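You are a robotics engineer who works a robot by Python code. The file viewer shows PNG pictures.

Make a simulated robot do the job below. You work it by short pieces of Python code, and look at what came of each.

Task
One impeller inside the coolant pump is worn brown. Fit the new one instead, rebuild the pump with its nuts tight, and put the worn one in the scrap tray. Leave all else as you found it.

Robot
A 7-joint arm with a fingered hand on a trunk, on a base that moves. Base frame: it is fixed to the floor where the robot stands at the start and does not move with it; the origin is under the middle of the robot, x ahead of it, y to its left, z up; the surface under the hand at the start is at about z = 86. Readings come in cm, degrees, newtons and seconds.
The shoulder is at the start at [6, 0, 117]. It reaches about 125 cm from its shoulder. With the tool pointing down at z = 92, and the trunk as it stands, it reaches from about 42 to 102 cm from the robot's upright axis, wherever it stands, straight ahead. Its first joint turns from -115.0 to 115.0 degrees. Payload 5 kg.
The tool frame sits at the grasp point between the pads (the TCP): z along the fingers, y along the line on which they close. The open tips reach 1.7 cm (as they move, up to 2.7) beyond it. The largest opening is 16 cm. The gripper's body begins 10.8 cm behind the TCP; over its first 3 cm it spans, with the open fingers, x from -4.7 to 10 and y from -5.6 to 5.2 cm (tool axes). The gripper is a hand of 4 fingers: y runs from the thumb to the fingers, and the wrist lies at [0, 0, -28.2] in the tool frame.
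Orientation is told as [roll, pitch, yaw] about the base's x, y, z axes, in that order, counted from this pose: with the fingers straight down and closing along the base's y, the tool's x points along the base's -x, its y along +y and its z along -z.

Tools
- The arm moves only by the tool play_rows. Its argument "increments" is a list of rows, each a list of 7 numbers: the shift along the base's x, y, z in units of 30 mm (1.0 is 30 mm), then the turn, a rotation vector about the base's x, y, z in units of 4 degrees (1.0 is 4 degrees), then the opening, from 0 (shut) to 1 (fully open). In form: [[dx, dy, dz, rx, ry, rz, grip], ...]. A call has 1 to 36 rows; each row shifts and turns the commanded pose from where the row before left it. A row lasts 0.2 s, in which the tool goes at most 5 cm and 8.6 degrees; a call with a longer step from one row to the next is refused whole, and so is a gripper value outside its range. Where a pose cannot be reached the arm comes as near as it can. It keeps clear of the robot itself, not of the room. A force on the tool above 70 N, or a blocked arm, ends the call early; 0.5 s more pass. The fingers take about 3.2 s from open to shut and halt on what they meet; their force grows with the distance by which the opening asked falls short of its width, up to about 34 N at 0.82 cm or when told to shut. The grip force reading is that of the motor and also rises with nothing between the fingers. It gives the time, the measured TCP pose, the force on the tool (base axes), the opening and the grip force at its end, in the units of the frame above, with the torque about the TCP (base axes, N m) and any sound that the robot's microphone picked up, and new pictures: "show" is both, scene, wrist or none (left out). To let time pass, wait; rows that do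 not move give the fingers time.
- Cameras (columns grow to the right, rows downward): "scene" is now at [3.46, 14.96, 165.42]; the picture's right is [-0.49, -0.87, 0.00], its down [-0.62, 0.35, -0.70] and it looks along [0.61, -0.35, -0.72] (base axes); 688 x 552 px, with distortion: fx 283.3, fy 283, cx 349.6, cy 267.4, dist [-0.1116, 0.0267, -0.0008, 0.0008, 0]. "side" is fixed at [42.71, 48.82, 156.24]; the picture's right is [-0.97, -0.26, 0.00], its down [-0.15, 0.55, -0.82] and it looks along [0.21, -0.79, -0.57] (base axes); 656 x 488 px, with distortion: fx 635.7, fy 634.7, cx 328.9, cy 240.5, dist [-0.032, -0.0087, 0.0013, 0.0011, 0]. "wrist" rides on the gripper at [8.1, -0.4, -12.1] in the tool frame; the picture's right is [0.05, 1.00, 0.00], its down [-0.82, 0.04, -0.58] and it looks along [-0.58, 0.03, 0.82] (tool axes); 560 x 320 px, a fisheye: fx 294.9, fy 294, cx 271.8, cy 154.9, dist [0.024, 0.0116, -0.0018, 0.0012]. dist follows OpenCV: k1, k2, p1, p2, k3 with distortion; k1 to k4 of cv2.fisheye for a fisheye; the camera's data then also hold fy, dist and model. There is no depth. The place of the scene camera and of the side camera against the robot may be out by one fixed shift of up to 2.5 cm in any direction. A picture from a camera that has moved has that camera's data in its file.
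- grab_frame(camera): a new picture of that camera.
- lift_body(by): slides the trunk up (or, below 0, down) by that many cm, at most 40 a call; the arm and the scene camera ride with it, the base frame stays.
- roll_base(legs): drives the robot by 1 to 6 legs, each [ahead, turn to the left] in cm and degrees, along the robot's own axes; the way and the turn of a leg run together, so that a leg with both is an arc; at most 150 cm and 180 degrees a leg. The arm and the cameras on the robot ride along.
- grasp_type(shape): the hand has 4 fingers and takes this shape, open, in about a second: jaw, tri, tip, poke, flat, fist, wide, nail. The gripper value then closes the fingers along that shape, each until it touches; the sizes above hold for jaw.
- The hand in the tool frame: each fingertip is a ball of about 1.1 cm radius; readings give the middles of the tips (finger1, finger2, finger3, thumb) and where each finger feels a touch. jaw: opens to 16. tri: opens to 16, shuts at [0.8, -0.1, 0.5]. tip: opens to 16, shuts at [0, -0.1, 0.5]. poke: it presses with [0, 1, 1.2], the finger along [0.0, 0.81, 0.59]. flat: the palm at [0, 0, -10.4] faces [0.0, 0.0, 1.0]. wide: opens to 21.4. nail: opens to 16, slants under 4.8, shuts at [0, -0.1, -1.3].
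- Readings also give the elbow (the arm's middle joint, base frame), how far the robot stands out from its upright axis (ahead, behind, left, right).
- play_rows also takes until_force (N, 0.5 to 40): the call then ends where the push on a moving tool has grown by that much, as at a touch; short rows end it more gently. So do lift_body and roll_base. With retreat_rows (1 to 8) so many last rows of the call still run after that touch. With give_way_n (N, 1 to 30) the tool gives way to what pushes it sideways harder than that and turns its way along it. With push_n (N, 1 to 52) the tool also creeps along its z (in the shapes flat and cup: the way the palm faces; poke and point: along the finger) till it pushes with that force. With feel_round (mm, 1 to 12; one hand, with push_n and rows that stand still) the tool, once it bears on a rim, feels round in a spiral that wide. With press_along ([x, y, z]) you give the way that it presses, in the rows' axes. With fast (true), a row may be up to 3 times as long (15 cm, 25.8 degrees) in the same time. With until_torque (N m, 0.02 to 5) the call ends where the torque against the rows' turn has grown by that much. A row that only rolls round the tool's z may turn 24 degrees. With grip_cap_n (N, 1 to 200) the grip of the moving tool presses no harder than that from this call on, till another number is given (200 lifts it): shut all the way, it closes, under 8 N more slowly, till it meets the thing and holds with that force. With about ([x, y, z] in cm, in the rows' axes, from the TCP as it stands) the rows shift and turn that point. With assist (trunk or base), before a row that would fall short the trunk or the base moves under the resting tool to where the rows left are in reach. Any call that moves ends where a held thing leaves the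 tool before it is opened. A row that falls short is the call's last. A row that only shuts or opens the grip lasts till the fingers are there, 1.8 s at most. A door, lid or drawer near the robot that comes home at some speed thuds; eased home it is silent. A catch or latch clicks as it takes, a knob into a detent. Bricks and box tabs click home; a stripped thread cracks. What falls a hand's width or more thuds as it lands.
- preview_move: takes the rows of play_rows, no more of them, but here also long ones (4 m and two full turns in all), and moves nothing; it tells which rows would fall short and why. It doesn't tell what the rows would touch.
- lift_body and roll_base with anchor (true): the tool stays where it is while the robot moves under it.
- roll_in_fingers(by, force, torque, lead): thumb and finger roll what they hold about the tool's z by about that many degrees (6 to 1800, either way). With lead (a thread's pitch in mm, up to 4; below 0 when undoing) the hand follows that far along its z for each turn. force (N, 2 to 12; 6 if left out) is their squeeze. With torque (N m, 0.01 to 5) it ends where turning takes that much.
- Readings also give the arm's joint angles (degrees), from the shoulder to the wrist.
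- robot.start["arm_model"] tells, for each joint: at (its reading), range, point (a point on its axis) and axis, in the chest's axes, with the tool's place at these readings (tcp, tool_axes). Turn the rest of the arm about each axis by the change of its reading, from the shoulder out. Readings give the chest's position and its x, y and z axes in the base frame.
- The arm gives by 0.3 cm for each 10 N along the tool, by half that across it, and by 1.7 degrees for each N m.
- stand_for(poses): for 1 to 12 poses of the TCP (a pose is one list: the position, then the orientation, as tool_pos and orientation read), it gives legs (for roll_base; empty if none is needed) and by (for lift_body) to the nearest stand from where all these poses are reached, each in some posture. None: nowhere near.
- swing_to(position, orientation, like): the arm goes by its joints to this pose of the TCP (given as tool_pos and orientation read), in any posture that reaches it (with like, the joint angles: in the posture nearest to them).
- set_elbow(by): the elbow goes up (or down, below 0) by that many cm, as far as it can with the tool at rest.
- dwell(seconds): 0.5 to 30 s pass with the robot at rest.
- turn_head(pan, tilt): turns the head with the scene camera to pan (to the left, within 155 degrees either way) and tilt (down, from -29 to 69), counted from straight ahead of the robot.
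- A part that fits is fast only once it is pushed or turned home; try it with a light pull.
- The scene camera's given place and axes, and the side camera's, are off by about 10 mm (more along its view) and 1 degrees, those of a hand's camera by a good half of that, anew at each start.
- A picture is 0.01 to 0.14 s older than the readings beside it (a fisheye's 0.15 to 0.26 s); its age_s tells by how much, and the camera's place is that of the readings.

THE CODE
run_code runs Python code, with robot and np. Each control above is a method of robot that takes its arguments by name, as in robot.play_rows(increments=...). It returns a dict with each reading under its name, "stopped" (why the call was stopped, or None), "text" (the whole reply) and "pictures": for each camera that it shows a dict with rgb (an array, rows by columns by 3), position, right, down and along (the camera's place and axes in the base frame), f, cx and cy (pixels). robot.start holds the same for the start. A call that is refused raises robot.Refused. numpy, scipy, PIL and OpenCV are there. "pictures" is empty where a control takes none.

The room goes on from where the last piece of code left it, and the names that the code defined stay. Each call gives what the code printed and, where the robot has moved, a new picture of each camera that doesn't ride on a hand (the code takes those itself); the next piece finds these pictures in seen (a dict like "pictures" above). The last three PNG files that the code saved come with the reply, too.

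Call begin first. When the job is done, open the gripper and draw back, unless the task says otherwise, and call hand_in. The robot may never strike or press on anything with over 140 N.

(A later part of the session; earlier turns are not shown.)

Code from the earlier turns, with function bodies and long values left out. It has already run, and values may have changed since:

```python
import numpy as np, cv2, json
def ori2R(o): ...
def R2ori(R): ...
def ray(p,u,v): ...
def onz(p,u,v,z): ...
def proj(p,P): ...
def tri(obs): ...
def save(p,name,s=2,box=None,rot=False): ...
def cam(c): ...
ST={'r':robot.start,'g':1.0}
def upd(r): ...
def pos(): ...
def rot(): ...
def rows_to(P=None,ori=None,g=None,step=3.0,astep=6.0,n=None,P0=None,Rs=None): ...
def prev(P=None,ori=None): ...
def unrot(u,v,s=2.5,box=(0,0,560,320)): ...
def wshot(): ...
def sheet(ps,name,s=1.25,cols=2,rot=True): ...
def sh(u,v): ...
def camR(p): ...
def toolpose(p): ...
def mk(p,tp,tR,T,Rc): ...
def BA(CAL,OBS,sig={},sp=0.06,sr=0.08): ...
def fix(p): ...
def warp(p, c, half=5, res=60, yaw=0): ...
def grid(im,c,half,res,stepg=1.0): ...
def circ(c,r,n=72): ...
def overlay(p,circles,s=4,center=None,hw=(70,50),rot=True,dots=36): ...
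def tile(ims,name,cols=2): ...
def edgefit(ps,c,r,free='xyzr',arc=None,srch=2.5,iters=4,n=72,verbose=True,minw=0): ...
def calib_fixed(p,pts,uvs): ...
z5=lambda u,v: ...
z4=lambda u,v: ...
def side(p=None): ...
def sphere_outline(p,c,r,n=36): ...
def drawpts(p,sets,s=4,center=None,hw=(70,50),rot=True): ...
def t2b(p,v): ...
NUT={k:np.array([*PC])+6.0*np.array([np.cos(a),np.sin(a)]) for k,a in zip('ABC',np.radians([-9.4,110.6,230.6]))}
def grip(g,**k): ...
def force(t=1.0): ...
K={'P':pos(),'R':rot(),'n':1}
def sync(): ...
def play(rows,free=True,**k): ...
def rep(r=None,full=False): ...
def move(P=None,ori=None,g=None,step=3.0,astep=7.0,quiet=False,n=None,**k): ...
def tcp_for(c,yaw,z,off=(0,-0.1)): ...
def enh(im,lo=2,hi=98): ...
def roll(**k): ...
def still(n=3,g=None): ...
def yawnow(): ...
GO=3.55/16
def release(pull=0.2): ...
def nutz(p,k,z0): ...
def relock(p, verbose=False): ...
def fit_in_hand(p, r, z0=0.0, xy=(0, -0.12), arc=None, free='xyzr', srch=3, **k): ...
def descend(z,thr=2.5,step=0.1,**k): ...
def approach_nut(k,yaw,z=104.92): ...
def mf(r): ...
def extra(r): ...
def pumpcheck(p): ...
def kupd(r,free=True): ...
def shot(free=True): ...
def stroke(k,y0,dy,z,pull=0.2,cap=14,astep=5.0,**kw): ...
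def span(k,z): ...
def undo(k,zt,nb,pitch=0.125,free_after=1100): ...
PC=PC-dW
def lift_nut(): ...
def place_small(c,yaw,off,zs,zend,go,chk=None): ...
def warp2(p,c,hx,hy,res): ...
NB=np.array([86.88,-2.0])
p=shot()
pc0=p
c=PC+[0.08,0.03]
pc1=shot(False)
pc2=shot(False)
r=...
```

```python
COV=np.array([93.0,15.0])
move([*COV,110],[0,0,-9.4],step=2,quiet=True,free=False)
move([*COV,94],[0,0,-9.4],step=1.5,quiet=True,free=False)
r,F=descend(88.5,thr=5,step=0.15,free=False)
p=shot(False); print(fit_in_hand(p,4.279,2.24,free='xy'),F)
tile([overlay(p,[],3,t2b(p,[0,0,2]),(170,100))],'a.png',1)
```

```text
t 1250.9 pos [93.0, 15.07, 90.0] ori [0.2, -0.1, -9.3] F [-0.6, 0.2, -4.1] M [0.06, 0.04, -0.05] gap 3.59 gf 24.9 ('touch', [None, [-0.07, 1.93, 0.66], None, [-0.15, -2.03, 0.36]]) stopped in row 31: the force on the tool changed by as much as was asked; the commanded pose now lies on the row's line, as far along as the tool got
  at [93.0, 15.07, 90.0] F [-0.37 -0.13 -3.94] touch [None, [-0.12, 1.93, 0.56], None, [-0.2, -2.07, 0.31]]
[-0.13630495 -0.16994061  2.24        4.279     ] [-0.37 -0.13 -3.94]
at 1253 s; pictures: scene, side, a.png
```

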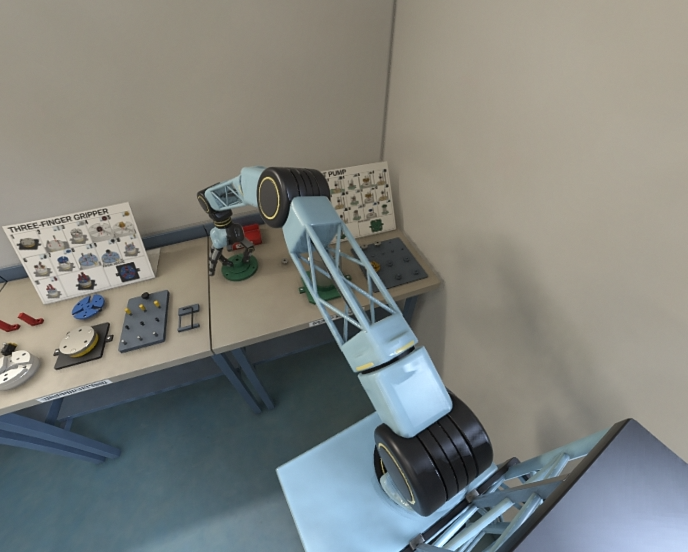

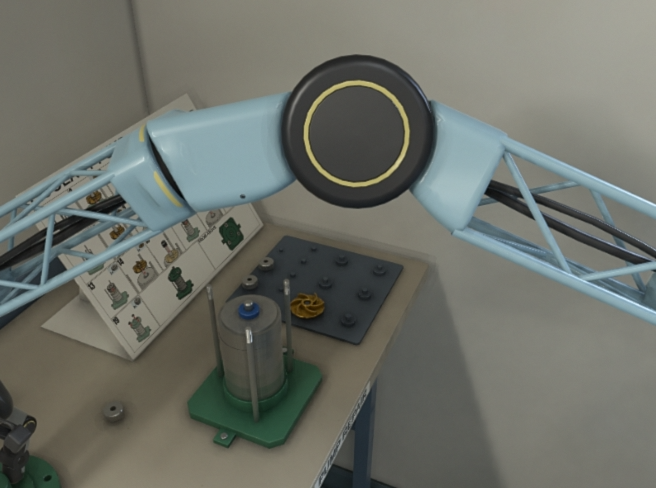

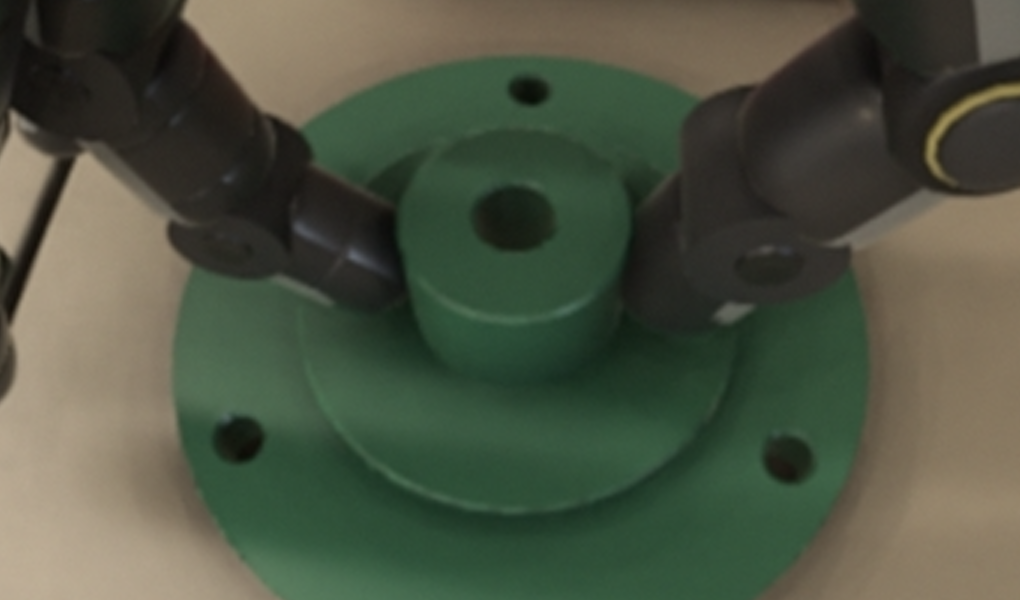

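```python
def settle(target=0.5,n=6,step=0.07):
    for i in range(n):
        r=play([[0,0,-step/3,0,0,0,ST['g']]]+still(4),free=False)
        if mf(r)[2]>target: break
    print('  settled',r['tool_pos'],mf(r)); return r
settle(-1.0)
r=grip(5.4/16); rep(r); COVP=pos().copy()
move(K['P']+[0,0,4],None,step=0.8,quiet=True)
pcov=shot(); COVC=edgefit([pcov],[*COV,88.0],4.279,free='xyz'); edgefit([pcov],[*COV,90.6],0.68,free='xyz')
move([88,10,111],[0,0,-9.4],quiet=True)
move([*PC,111],[0,0,-9.4],quiet=True)
grip(6.5/16)
def survey(z,yaws=(-9.4,-69.4,-129.4,20.6),back=1.5):
    out=[]
    for y in yaws:
        a=np.radians(y); move([PC[0]-back*np.cos(a),PC[1]-back*np.sin(a),z],[0,0,y],quiet=True); out.append(shot())
    return out
V=survey(108.5,(20.6,-39.4,-99.4,-159.4),back=-2)
tile([overlay(q,[],4,[*PC,102],(90,75)) for q in V],'a.png',2)
```

```text
settled [93.01, 15.06, 89.98] [-0.64, 0.43, -0.8]
t 1258.0 pos [93.04, 15.07, 89.98] ori [0.1, 0.0, -9.2] F [0.27, -0.29, -0.13] M [0.02, 0.0, -0.01] gap 5.53 gf 0.0  
circle [93.119 14.738 87.793  4.279] med 0.13 n 69
circle [93.013 14.738 90.708  0.68 ] med 0.35 n 72
at 1278 s; pictures: scene, side, a.png
```

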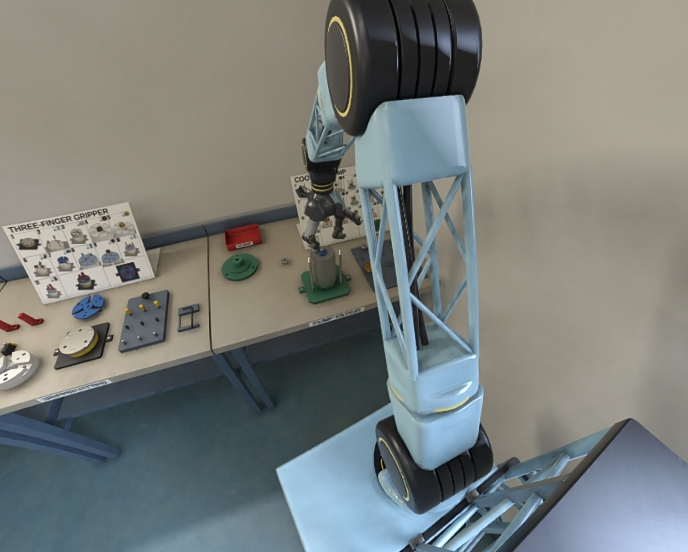

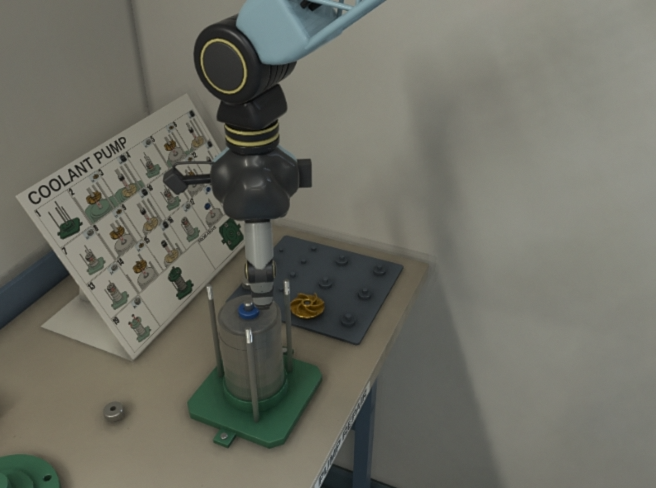

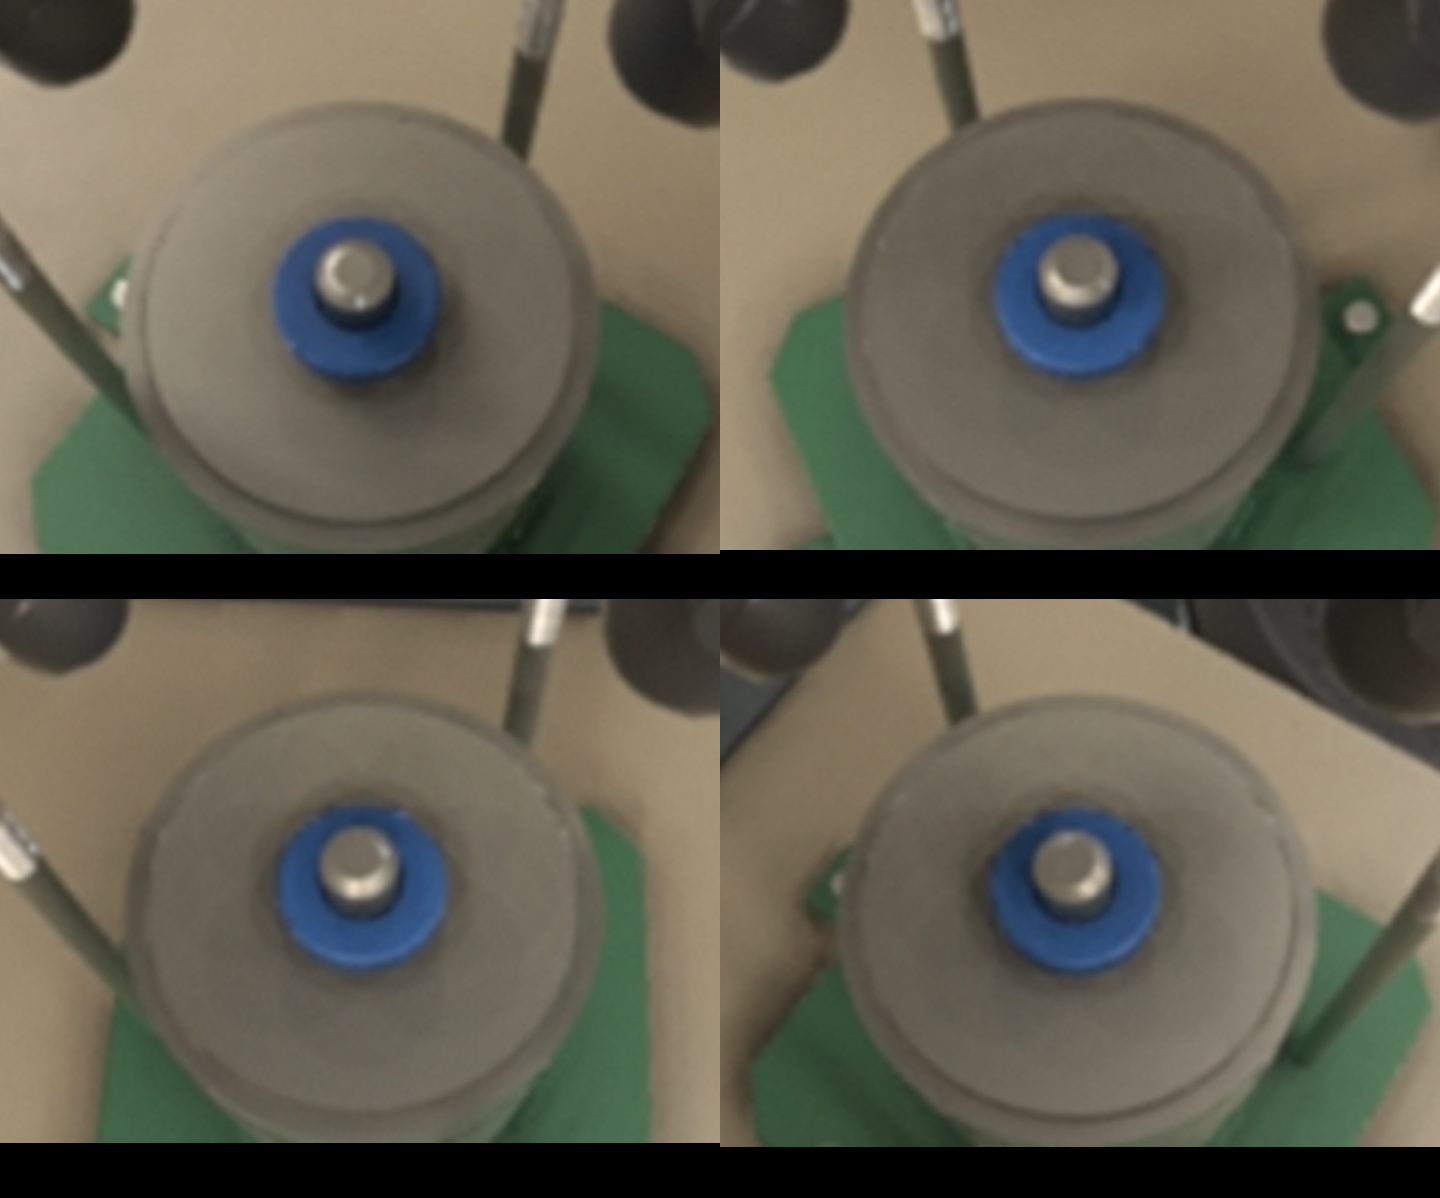

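```python
move([64,-6,112],[0,0,-60],quiet=True)
move([59,-9,108],[0,-25,-9.4],quiet=True); pl=shot()
s=side()
a=edgefit(V,[*PC,102.6],1.4,arc=[(90,270)],srch=4); a=edgefit(V,a[:3],a[3],arc=[(90,270)])
b=edgefit(V,[*PC,101.7],3.8,arc=[(-100,100)],srch=4); b=edgefit(V,b[:3],b[3],arc=[(-110,110)],srch=2)
c=edgefit(V,[*PC,101.4],4.2,arc=[(100,260)],srch=3)
d=edgefit(V,[*PC,103.6],0.62,arc=[(90,270)],srch=3)
for k in 'ABC':
    edgefit([q for q in V if 8<proj(q,[*NUT[k],104.45])[0,1]<312]+[pc0],[*NUT[k],104.45],0.32,free='xyz',srch=1.5)
cs=[(a[:3],a[3]),(b[:3],b[3]),(c[:3],c[3]),(d[:3],d[3]),([*c[:2],c[2]-2.4],c[3]),([*a[:2],a[2]-0.8],a[3])]
tile([overlay(pl,[],7,[*PC,101],(60,55)),overlay(pl,cs,7,[*PC,101],(60,55))],'a.png',2)
```

```text
circle [ 68.93  -11.175 102.37    1.404] med 0.2 n 270
circle [ 68.928 -11.177 102.386   1.401] med 0.2 n 287
circle [ 68.926 -11.177 101.709   3.684] med 0.21 n 282
circle [ 68.926 -11.179 101.712   3.684] med 0.2 n 277
circle [ 68.957 -11.186 101.293   4.196] med 0.2 n 259
circle [ 68.92  -11.209 103.44    0.578] med 0.2 n 288
circle [ 74.729 -12.172 104.506   0.32 ] med 0.33 n 264
circle [ 66.845  -5.502 104.32    0.32 ] med 0.3 n 166
circle [ 65.16  -15.754 104.469   0.32 ] med 0.4 n 226
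at 1284 s; pictures: scene, side, a.png
```

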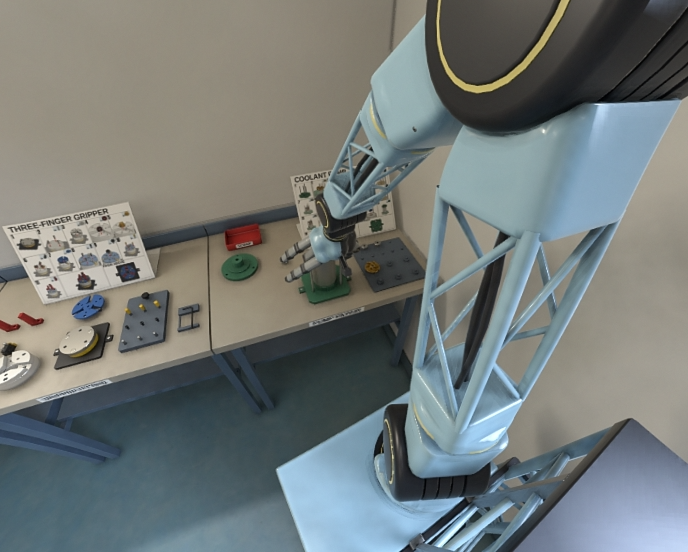

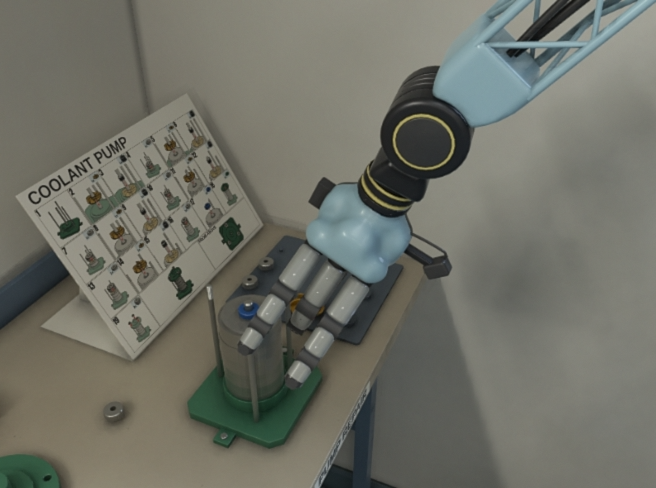

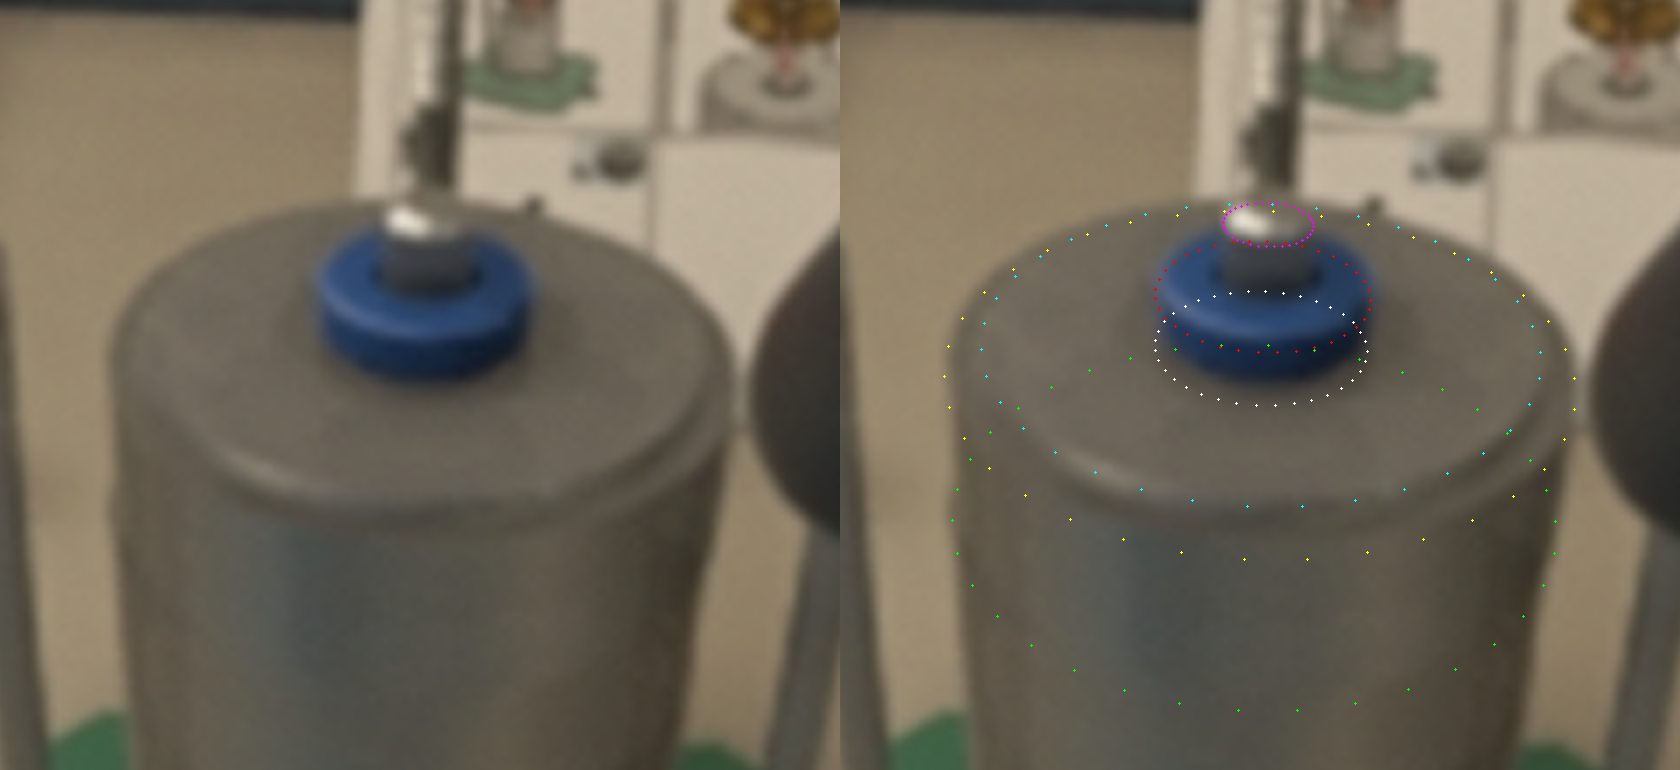

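```python
PC=np.array([68.94,-11.17])
move([62,-9,112],[0,-10,-9.4],quiet=True)
move([*PC,111],[0,0,-9.4],quiet=True)
upd(robot.grasp_type(shape='nail'))
r=grip(0.0,grip_cap_n=6); print(r['finger_gap'],r['grip_force'],r['fingertips'],r.get('touch'))
r=grip(3.8/16); print(r['finger_gap'],r['fingertips'])
ON=(0,-0.2)
move(tcp_for(PC,-9.4,105,ON),[0,0,-9.4],quiet=True)
move(tcp_for(PC,-9.4,103.2,ON),[0,0,-9.4],quiet=True)
p=shot(); edgefit([p],[*PC,102.5],1.4,free='xy',arc=[(90,270)])
move(tcp_for(PC,-9.4,102.8,ON),[0,0,-9.4],quiet=True)
r,F=descend(101.0,thr=2.5,step=0.08); print(ST['r']['fingertips'])
p2=shot(False)
tile([overlay(q,[],4,[*PC,102.5],(130,70)) for q in (p,p2)],'a.png',1)
```

```text
0.0 6.1 [[3.01, 10.18, 0.09], [0.01, 0.63, -1.09], [-3.02, 10.25, 0.08], [-0.05, -1.21, -1.39]] None
3.73 [[2.96, 12.34, -1.48], [-0.03, 2.98, -1.21], [-3.02, 12.28, -1.29], [-0.07, -3.2, -1.42]]
circle [ 68.86  -11.142 102.5     1.4  ] med 0.2 n 66
t 1302.9 pos [68.95, -11.02, 101.7] ori [-0.1, -0.1, -9.5] F [-0.4, -0.1, 0.6] M [0.0, -0.01, 0.0] gap 3.81 gf 0.1 ('touch', [None, None, None, [-0.06, -3.24, -0.12]]) stopped in row 17: the force on the tool changed by as much as was asked; the commanded pose now lies on the row's line, as far along as the tool got
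  at [68.95, -11.02, 101.7] F [-0.6   0.21  0.79] touch [None, None, None, [-0.04, -3.03, -0.07]]
[[2.98, 12.48, -1.48], [-0.03, 2.98, -1.21], [-3.04, 12.31, -1.35], [0.04, -3.11, -1.39]]
at 1304 s; pictures: scene, side, a.png
```

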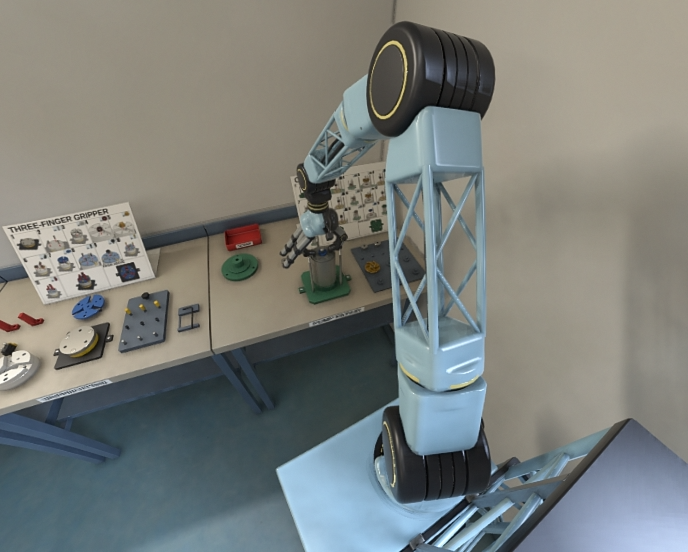

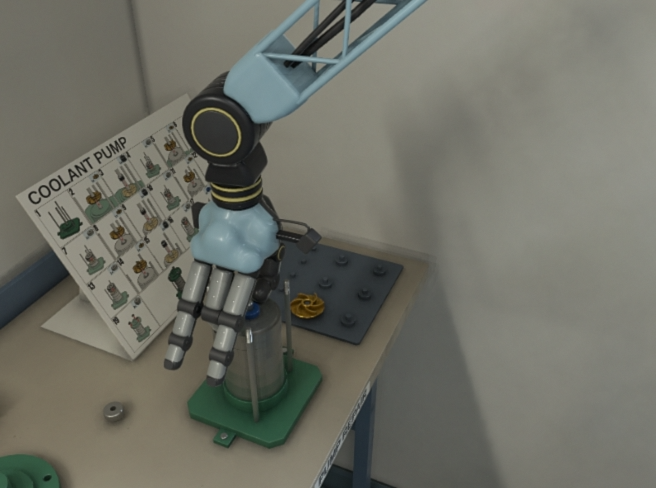

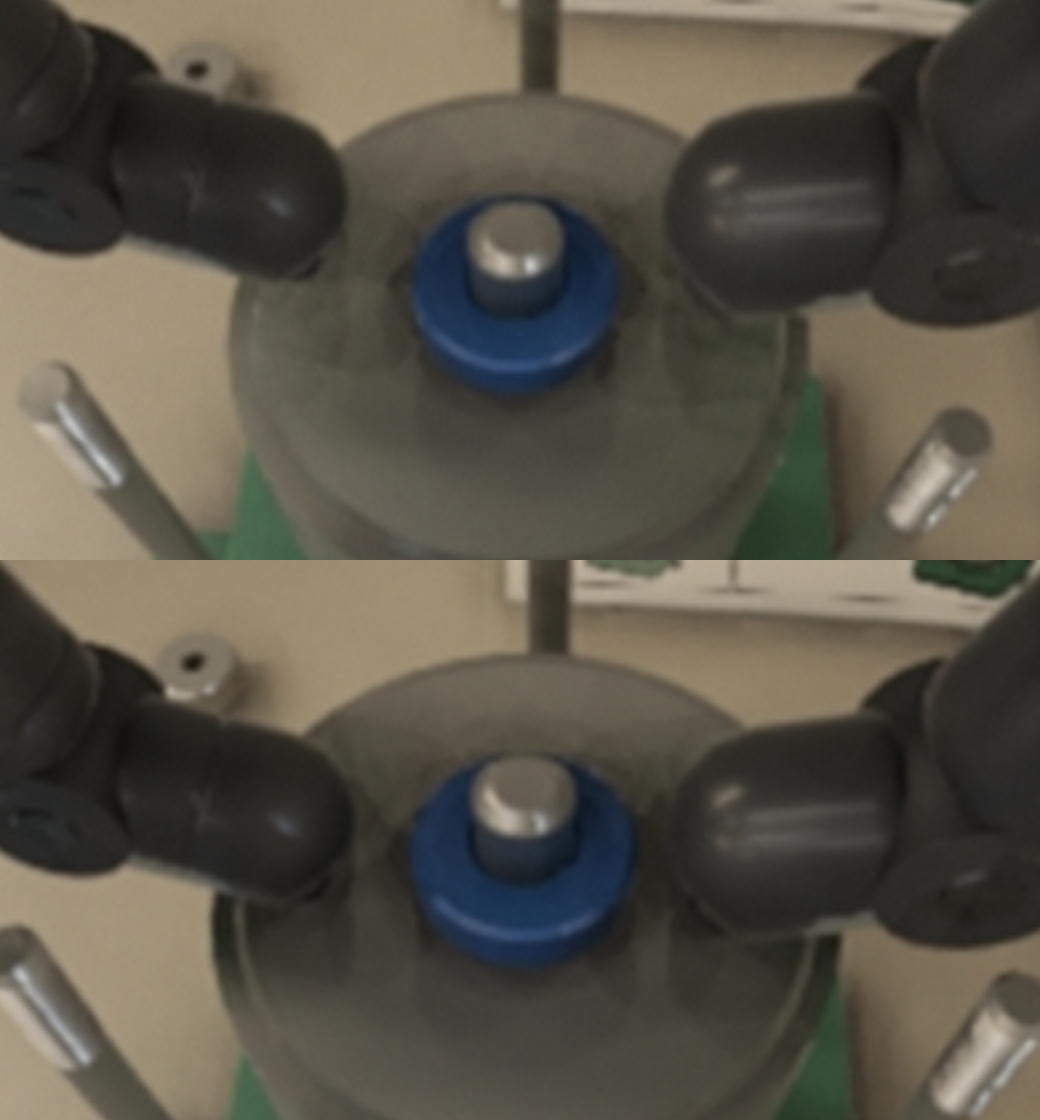

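```python
r=grip(0.0,grip_cap_n=7); rep(r); print(r['fingertips'])
p=shot(False); print(fit_in_hand(p,1.4,-0.85,free='xy',arc=[(130,230),(-50,50)]))
for i in range(3):
    r=play([[0,0,0.1/3,0,0,0,0]]*2+still(4,0),free=False,until_force=6); rep(r)
    if extra(r): break
p2=shot(False); print(fit_in_hand(p2,1.4,-0.85,free='xy',arc=[(130,230),(-50,50)]))
tile([overlay(q,[],4,t2b(q,[0,0,-0.8]),(130,70)) for q in (p,p2)],'a.png',1)
```

```text
t 1307.1 pos [68.95, -11.02, 101.71] ori [-0.1, -0.1, -9.5] F [0.11, -0.03, 0.91] M [-0.01, -0.02, 0.0] gap 2.18 gf 5.0 ('touch', [None, [0.13, 1.18, -0.89], None, [-0.04, -1.59, -0.9]]) 
[[3.02, 10.41, 0.01], [0.0, 1.95, -1.16], [-2.96, 10.29, 0.0], [-0.05, -2.51, -1.37]]
[ 0.14353692 -0.23103898 -0.85        1.4       ]
t 1309.5 pos [69.02, -10.89, 102.09] ori [-0.2, -0.1, -9.5] F [0.35, 1.37, 0.64] M [-0.05, -0.01, -0.03] gap 1.95 gf 7.4 ('touch', [None, [0.12, 1.2, -0.74], None, [-0.05, -1.63, -0.32]]) 
t 1310.9 pos [69.03, -10.88, 102.14] ori [-0.1, -0.1, -9.5] F [0.04, 1.29, -0.95] M [-0.04, -0.02, -0.02] gap 1.92 gf 7.5 ('touch', [None, [0.14, 1.23, -0.7], None, [-0.01, -1.58, -0.31]]) 
t 1312.3 pos [69.08, -11.02, 102.43] ori [-0.1, -0.1, -9.5] F [0.64, 1.62, -0.93] M [-0.04, -0.01, -0.01] gap 1.89 gf 6.6 ('touch', [None, [0.18, 1.23, -0.55], None, [0.07, -1.63, -0.14]]) 
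[ 0.17985817 -0.54031721 -0.85        1.4       ]
at 1313 s; pictures: scene, side, a.png
```

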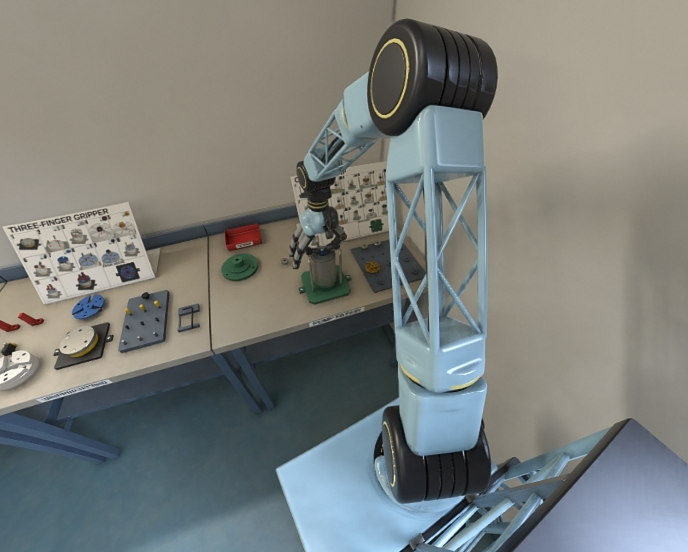

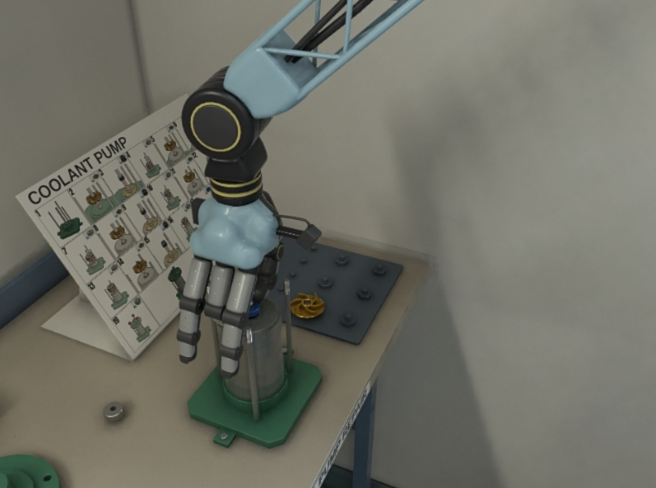

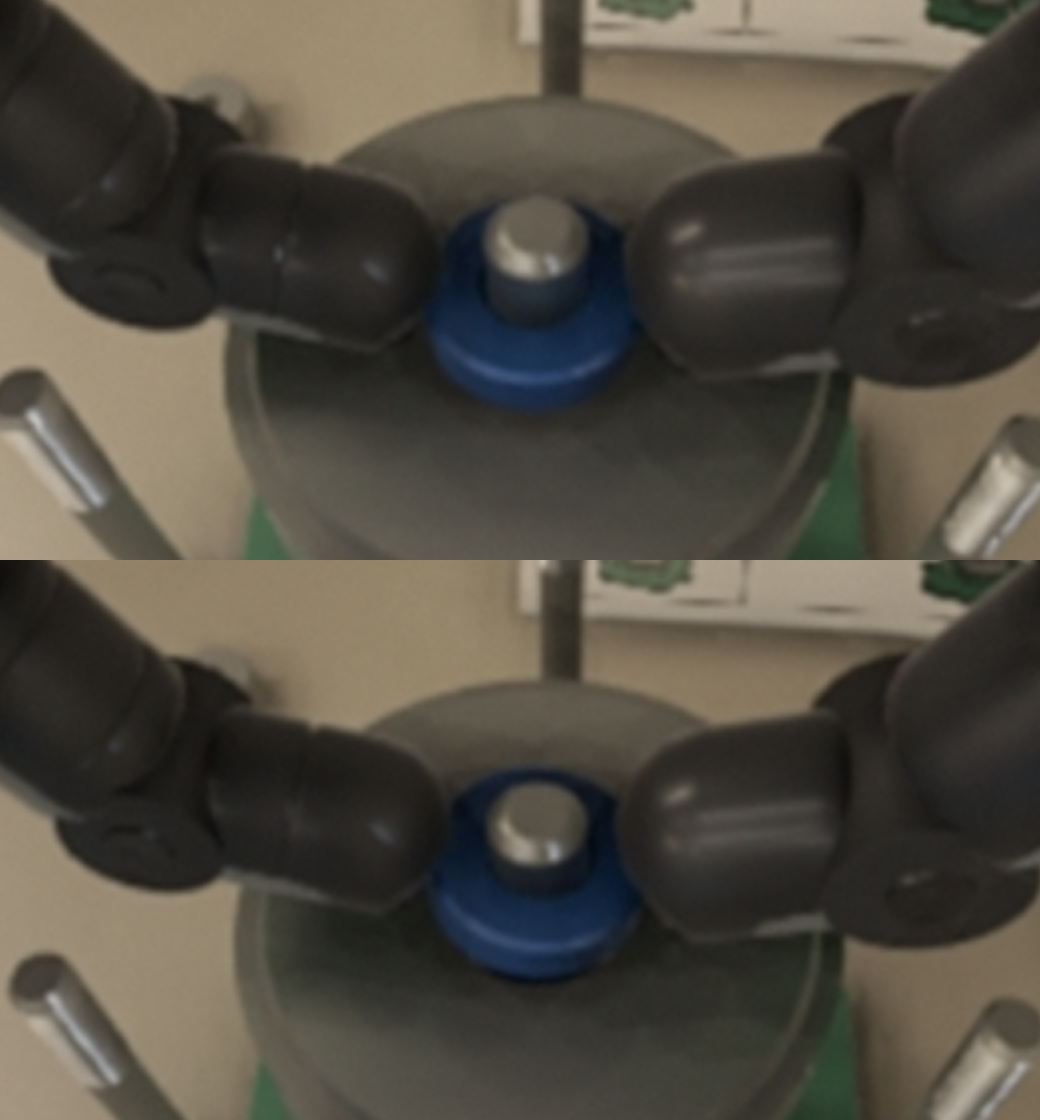

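```python
sync()
move([K['P'][0],K['P'][1],102.0],None,step=0.1,free=False,quiet=True)
r=grip(3.5/16); rep(r)
ON=(0.0,-0.28)
move(tcp_for(PC,-9.4,102.3,ON),[0,0,-9.4],quiet=True)
p=shot(); a=fit_in_hand(p,1.4,K['P'][2]-102.55,free='xy',arc=[(90,270)]); print(a)
d=K['R']@np.array([a[0]-ON[0],a[1]-ON[1],0]); move(K['P']+d,None,quiet=True)
r=play(still(8),push_n=3); rep(r); print(r['fingertips'])
r=play(still(6,0.0),push_n=3,grip_cap_n=14); rep(r); print(r['fingertips'])
r=play(still(4,0.0),push_n=3); rep(r); print(r['fingertips'])
p=shot(False); print(fit_in_hand(p,1.4,-0.85,free='xy',arc=[(130,230),(-50,50)]))
for i in range(3):
    r=play([[0,0,0.1/3,0,0,0,0]]*2+still(4,0),free=False,until_force=8); rep(r)
    if extra(r): break
p2=shot(False); print(fit_in_hand(p2,1.4,-0.85,free='xy',arc=[(130,230),(-50,50)]))
tile([overlay(q,[],4,t2b(q,[0,0,-0.8]),(130,70)) for q in (p,p2)],'a.png',1)
```

```text
t 1316.9 pos [69.0, -10.96, 101.88] ori [-0.1, -0.1, -9.5] F [0.35, 0.02, 0.05] M [0.07, 0.02, -0.02] gap 3.51 gf 0.0  
[-0.04833904 -0.30065926 -0.29305528  1.4       ]
t 1320.9 pos [68.99, -10.86, 101.7] ori [0.0, 0.0, -8.9] F [0.1, 0.18, 0.79] M [0.0, 0.05, 0.02] gap 3.56 gf 0.1 ('touch', [None, [-0.02, 2.04, -0.19], None, [0.05, -3.0, -0.13]]) 
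[[2.97, 12.44, -1.48], [-0.07, 2.83, -1.22], [-3.0, 11.89, -1.03], [0.0, -3.02, -1.45]]
t 1322.6 pos [68.92, -10.96, 101.54] ori [-0.1, 0.0, -9.0] F [0.43, -0.42, 2.98] M [-0.03, -0.04, -0.01] gap 2.14 gf 14.0 ('touch', [None, [0.08, 1.24, -0.87], None, [-0.16, -1.59, -0.95]]) 
[[3.03, 10.83, -0.27], [0.04, 1.9, -1.31], [-3.07, 10.68, 0.03], [-0.01, -2.55, -1.47]]
t 1323.8 pos [68.93, -10.98, 101.56] ori [-0.1, 0.0, -9.0] F [0.15, -0.71, 3.95] M [-0.04, 0.0, 0.01] gap 2.11 gf 13.9 ('touch', [None, [0.07, 1.2, -0.93], None, [-0.2, -1.55, -0.89]]) 
[[2.96, 9.53, 0.55], [0.04, 1.9, -1.31], [-2.94, 10.2, 0.21], [-0.01, -2.55, -1.47]]
[ 0.05716368 -0.22280705 -0.85        1.4       ]
t 1326.2 pos [69.02, -10.96, 101.83] ori [-0.1, 0.0, -8.9] F [-0.49, 0.44, 1.97] M [-0.04, -0.03, 0.0] gap 1.93 gf 13.7 ('touch', [None, [0.06, 1.06, -0.91], None, [-0.3, -1.61, -0.46]]) 
t 1327.6 pos [68.87, -10.81, 101.93] ori [-0.1, 0.0, -8.9] F [-0.53, 0.56, -1.32] M [-0.05, -0.02, 0.0] gap 1.91 gf 14.0 ('touch', [None, [0.15, 1.05, -0.77], None, [-0.24, -1.59, -0.35]]) 
t 1329.0 pos [68.97, -10.88, 101.97] ori [0.0, 0.0, -8.9] F [-1.11, 0.56, -2.69] M [-0.03, -0.02, 0.02] gap 1.85 gf 14.3 ('touch', [None, [0.08, 1.17, -0.7], None, [-0.2, -1.55, -0.42]]) 
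[ 0.19677852 -0.22434392 -0.85        1.4       ]
at 1330 s; pictures: scene, side, a.png
```

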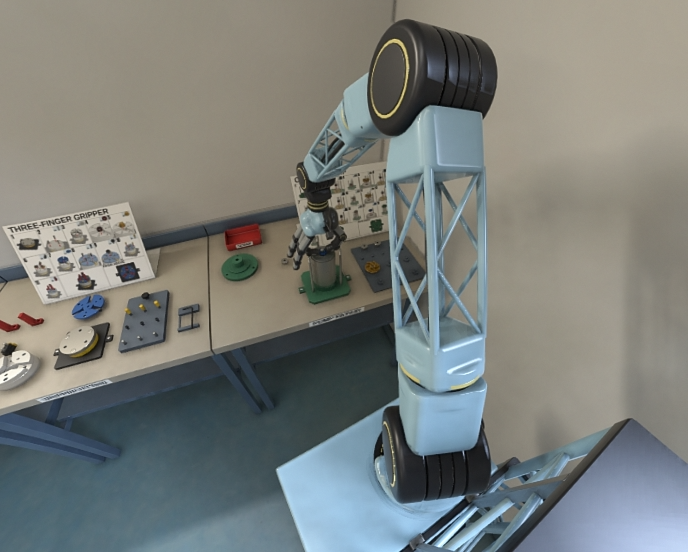

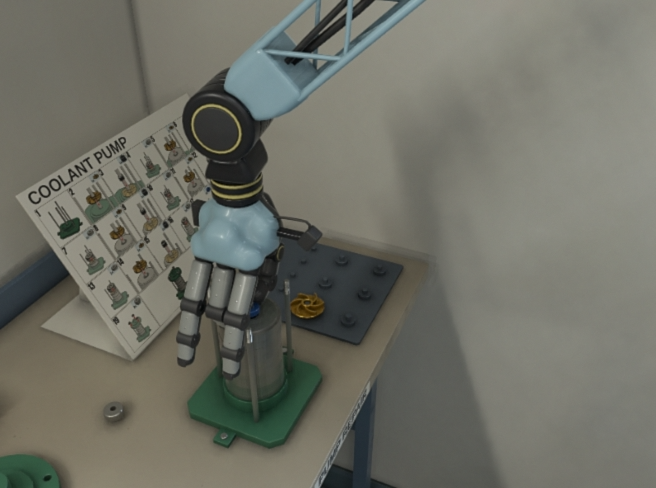

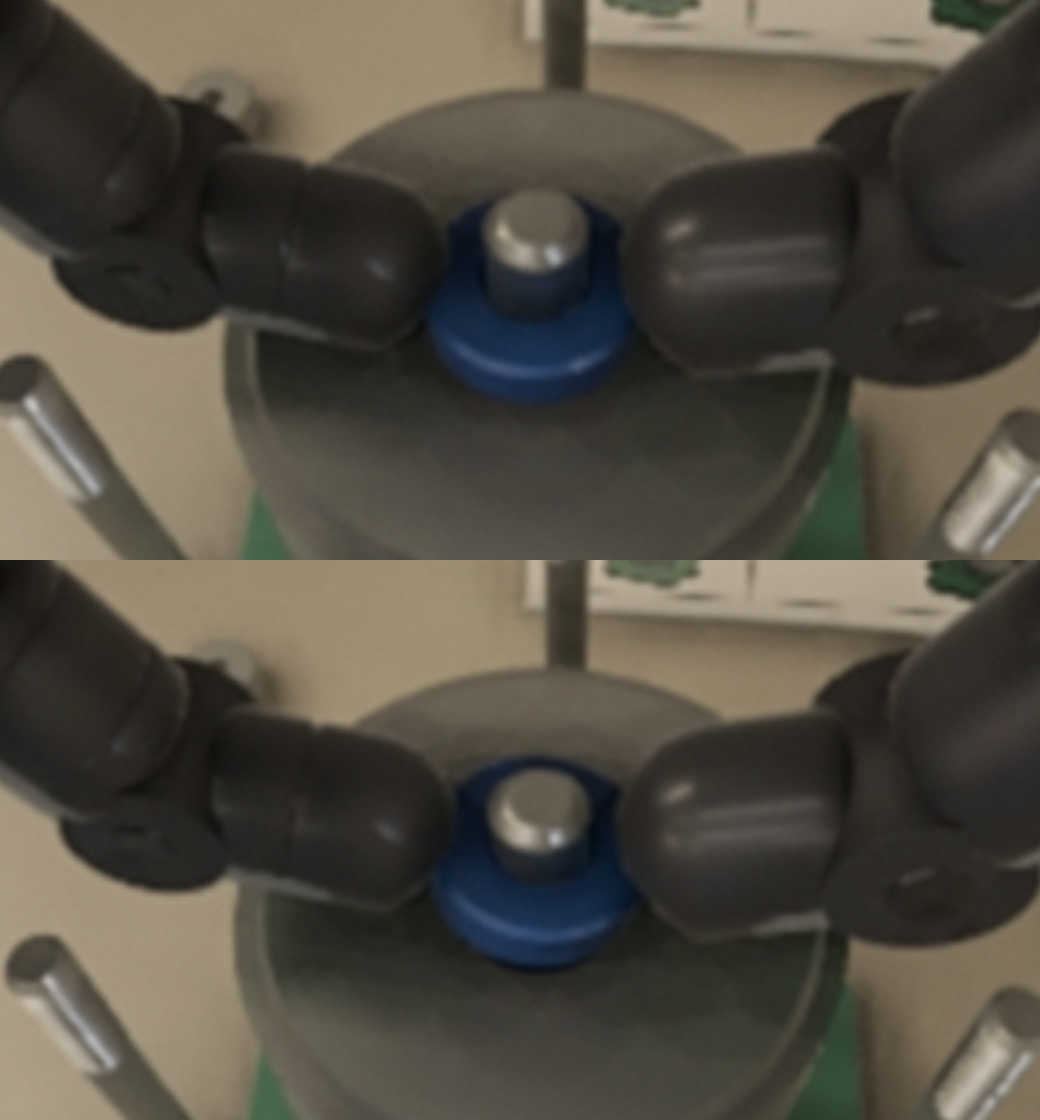

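```python
ims=[]
for i in range(4):
    r=play([[0,0,0.075/3,0,0,0,0]]*2+still(4,0),free=False,until_force=8); rep(r)
    q=shot(False); ims.append(overlay(q,[],6,t2b(q,[0,0,-0.8]),(60,50)))
    if extra(r) or r['finger_gap']<1.55: break
tile(ims,'a.png',2)
```

```text
t 1331.5 pos [69.0, -10.94, 102.23] ori [-0.1, 0.0, -8.9] F [-1.12, 0.22, -2.71] M [-0.04, -0.01, -0.01] gap 1.83 gf 13.8 ('touch', [None, [0.08, 1.18, -0.71], None, [-0.21, -1.65, -0.39]]) 
t 1333.8 pos [68.95, -10.96, 102.31] ori [0.0, 0.0, -8.9] F [-0.99, 0.16, -2.93] M [0.02, -0.02, -0.03] gap 1.83 gf 14.5 ('touch', [None, [0.15, 1.05, -0.67], None, [-0.18, -1.59, -0.4]]) 
t 1336.2 pos [69.01, -10.9, 102.47] ori [0.0, 0.0, -8.9] F [-1.06, -0.07, -2.71] M [-0.01, -0.01, -0.03] gap 1.83 gf 14.0 ('touch', [None, [0.11, 1.11, -0.67], None, [-0.22, -1.58, -0.4]]) 
t 1338.6 pos [68.99, -10.87, 102.6] ori [0.0, 0.0, -9.0] F [-2.29, -1.56, -0.8] M [-0.01, -0.01, 0.01] gap 1.63 gf 14.0 ('touch', [None, [0.09, 1.13, -0.69], None, [-0.19, -1.58, -0.4]])
at 1340 s; pictures: scene, side, a.png
```

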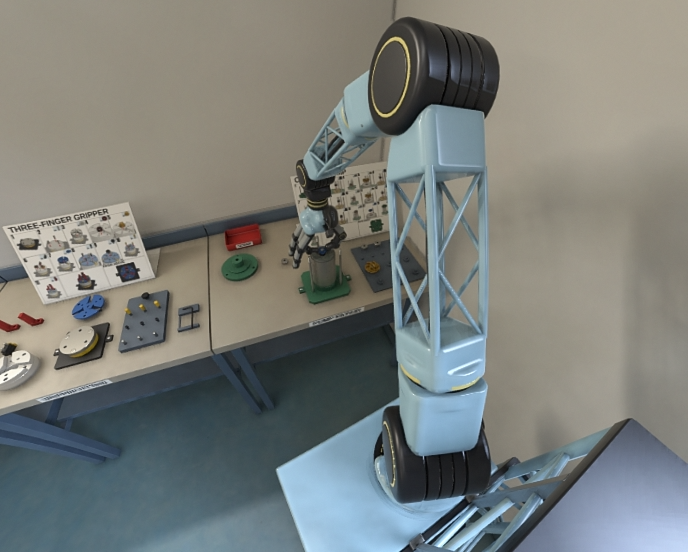

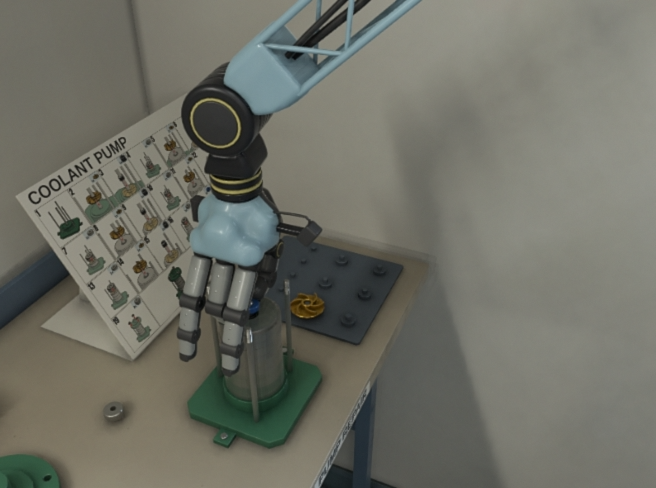

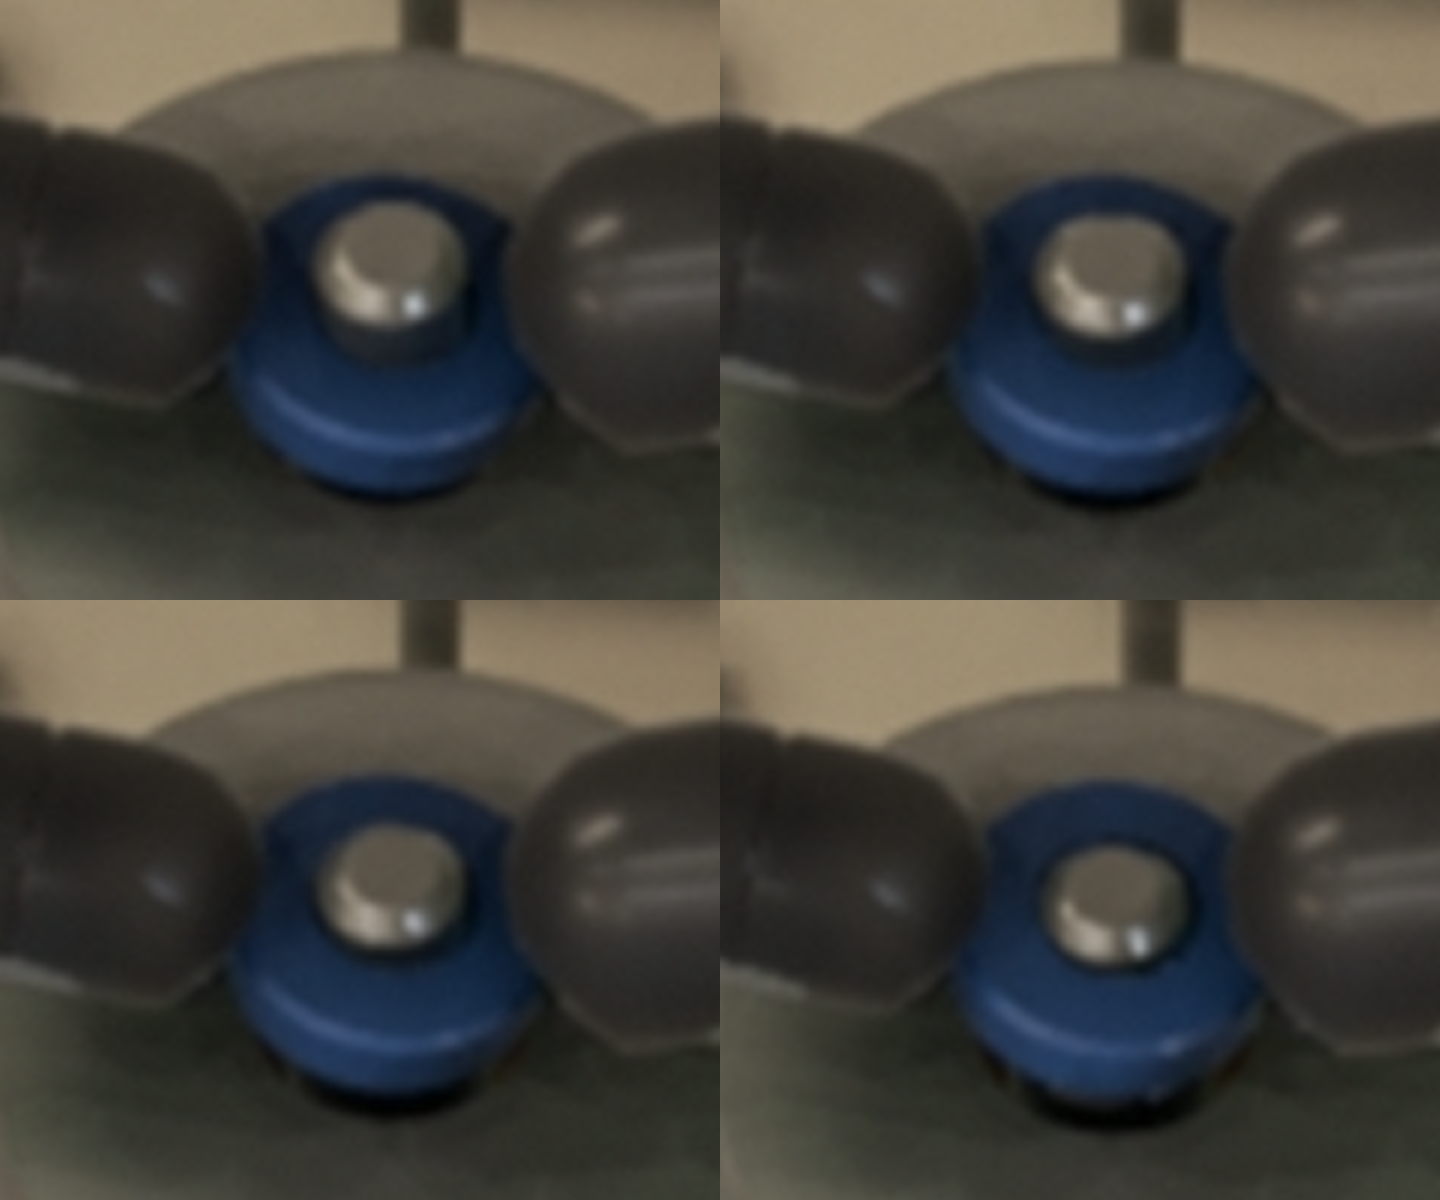

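```python
ims=[]
F=np.array(mf(ST['r']))
for i in range(6):
    d=np.clip(0.02*F[:2],-0.05,0.05)
    r=play([[d[0]/6,d[1]/6,0.075/3,0,0,0,0]]*2+still(4,0),free=False,until_force=8); rep(r); F=np.array(mf(r))
    if i%2==1 or extra(r): q=shot(False); ims.append(overlay(q,[],6,t2b(q,[0,0,-0.8]),(60,50)))
    if extra(r) or r['finger_gap']<1.4: break
tile(ims,'a.png',2)
```

```text
t 1341.0 pos [68.98, -10.82, 103.03] ori [0.0, 0.0, -8.9] F [-0.97, -0.33, -0.53] M [0.02, 0.0, 0.01] gap 1.61 gf 14.2 ('touch', [None, [0.17, 1.05, -0.72], None, [-0.27, -1.56, -0.35]]) 
t 1342.4 pos [69.01, -10.97, 102.98] ori [0.0, 0.0, -8.9] F [-0.28, -0.19, -0.16] M [0.0, 0.01, -0.02] gap 1.61 gf 14.5 ('touch', [None, [0.08, 1.15, -0.71], None, [-0.26, -1.59, -0.33]]) 
t 1344.8 pos [68.96, -10.9, 103.24] ori [0.0, 0.0, -8.9] F [-0.04, 0.13, -0.03] M [0.0, 0.02, -0.02] gap 1.6 gf 14.3 ('touch', [None, [0.12, 1.1, -0.69], None, [-0.29, -1.59, -0.18]]) 
t 1346.2 pos [68.91, -10.99, 103.33] ori [0.0, 0.0, -8.9] F [-0.07, 0.12, -0.48] M [-0.01, -0.02, 0.0] gap 1.6 gf 14.2 ('touch', [None, [0.1, 1.09, -0.7], None, [-0.28, -1.56, -0.28]]) 
t 1348.6 pos [68.98, -10.83, 103.45] ori [0.0, 0.0, -8.9] F [-0.31, -0.09, 0.44] M [-0.01, -0.04, 0.01] gap 1.6 gf 14.0 ('touch', [None, [0.06, 1.04, -0.65], None, [-0.31, -1.55, -0.14]]) 
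t 1350.0 pos [68.9, -10.97, 103.52] ori [0.0, 0.0, -8.9] F [0.15, -0.35, -0.08] M [0.01, -0.03, -0.01] gap 1.59 gf 13.7 ('touch', [None, [0.07, 1.05, -0.75], None, [-0.33, -1.54, -0.2]])
at 1351 s; pictures: scene, side, a.png
```

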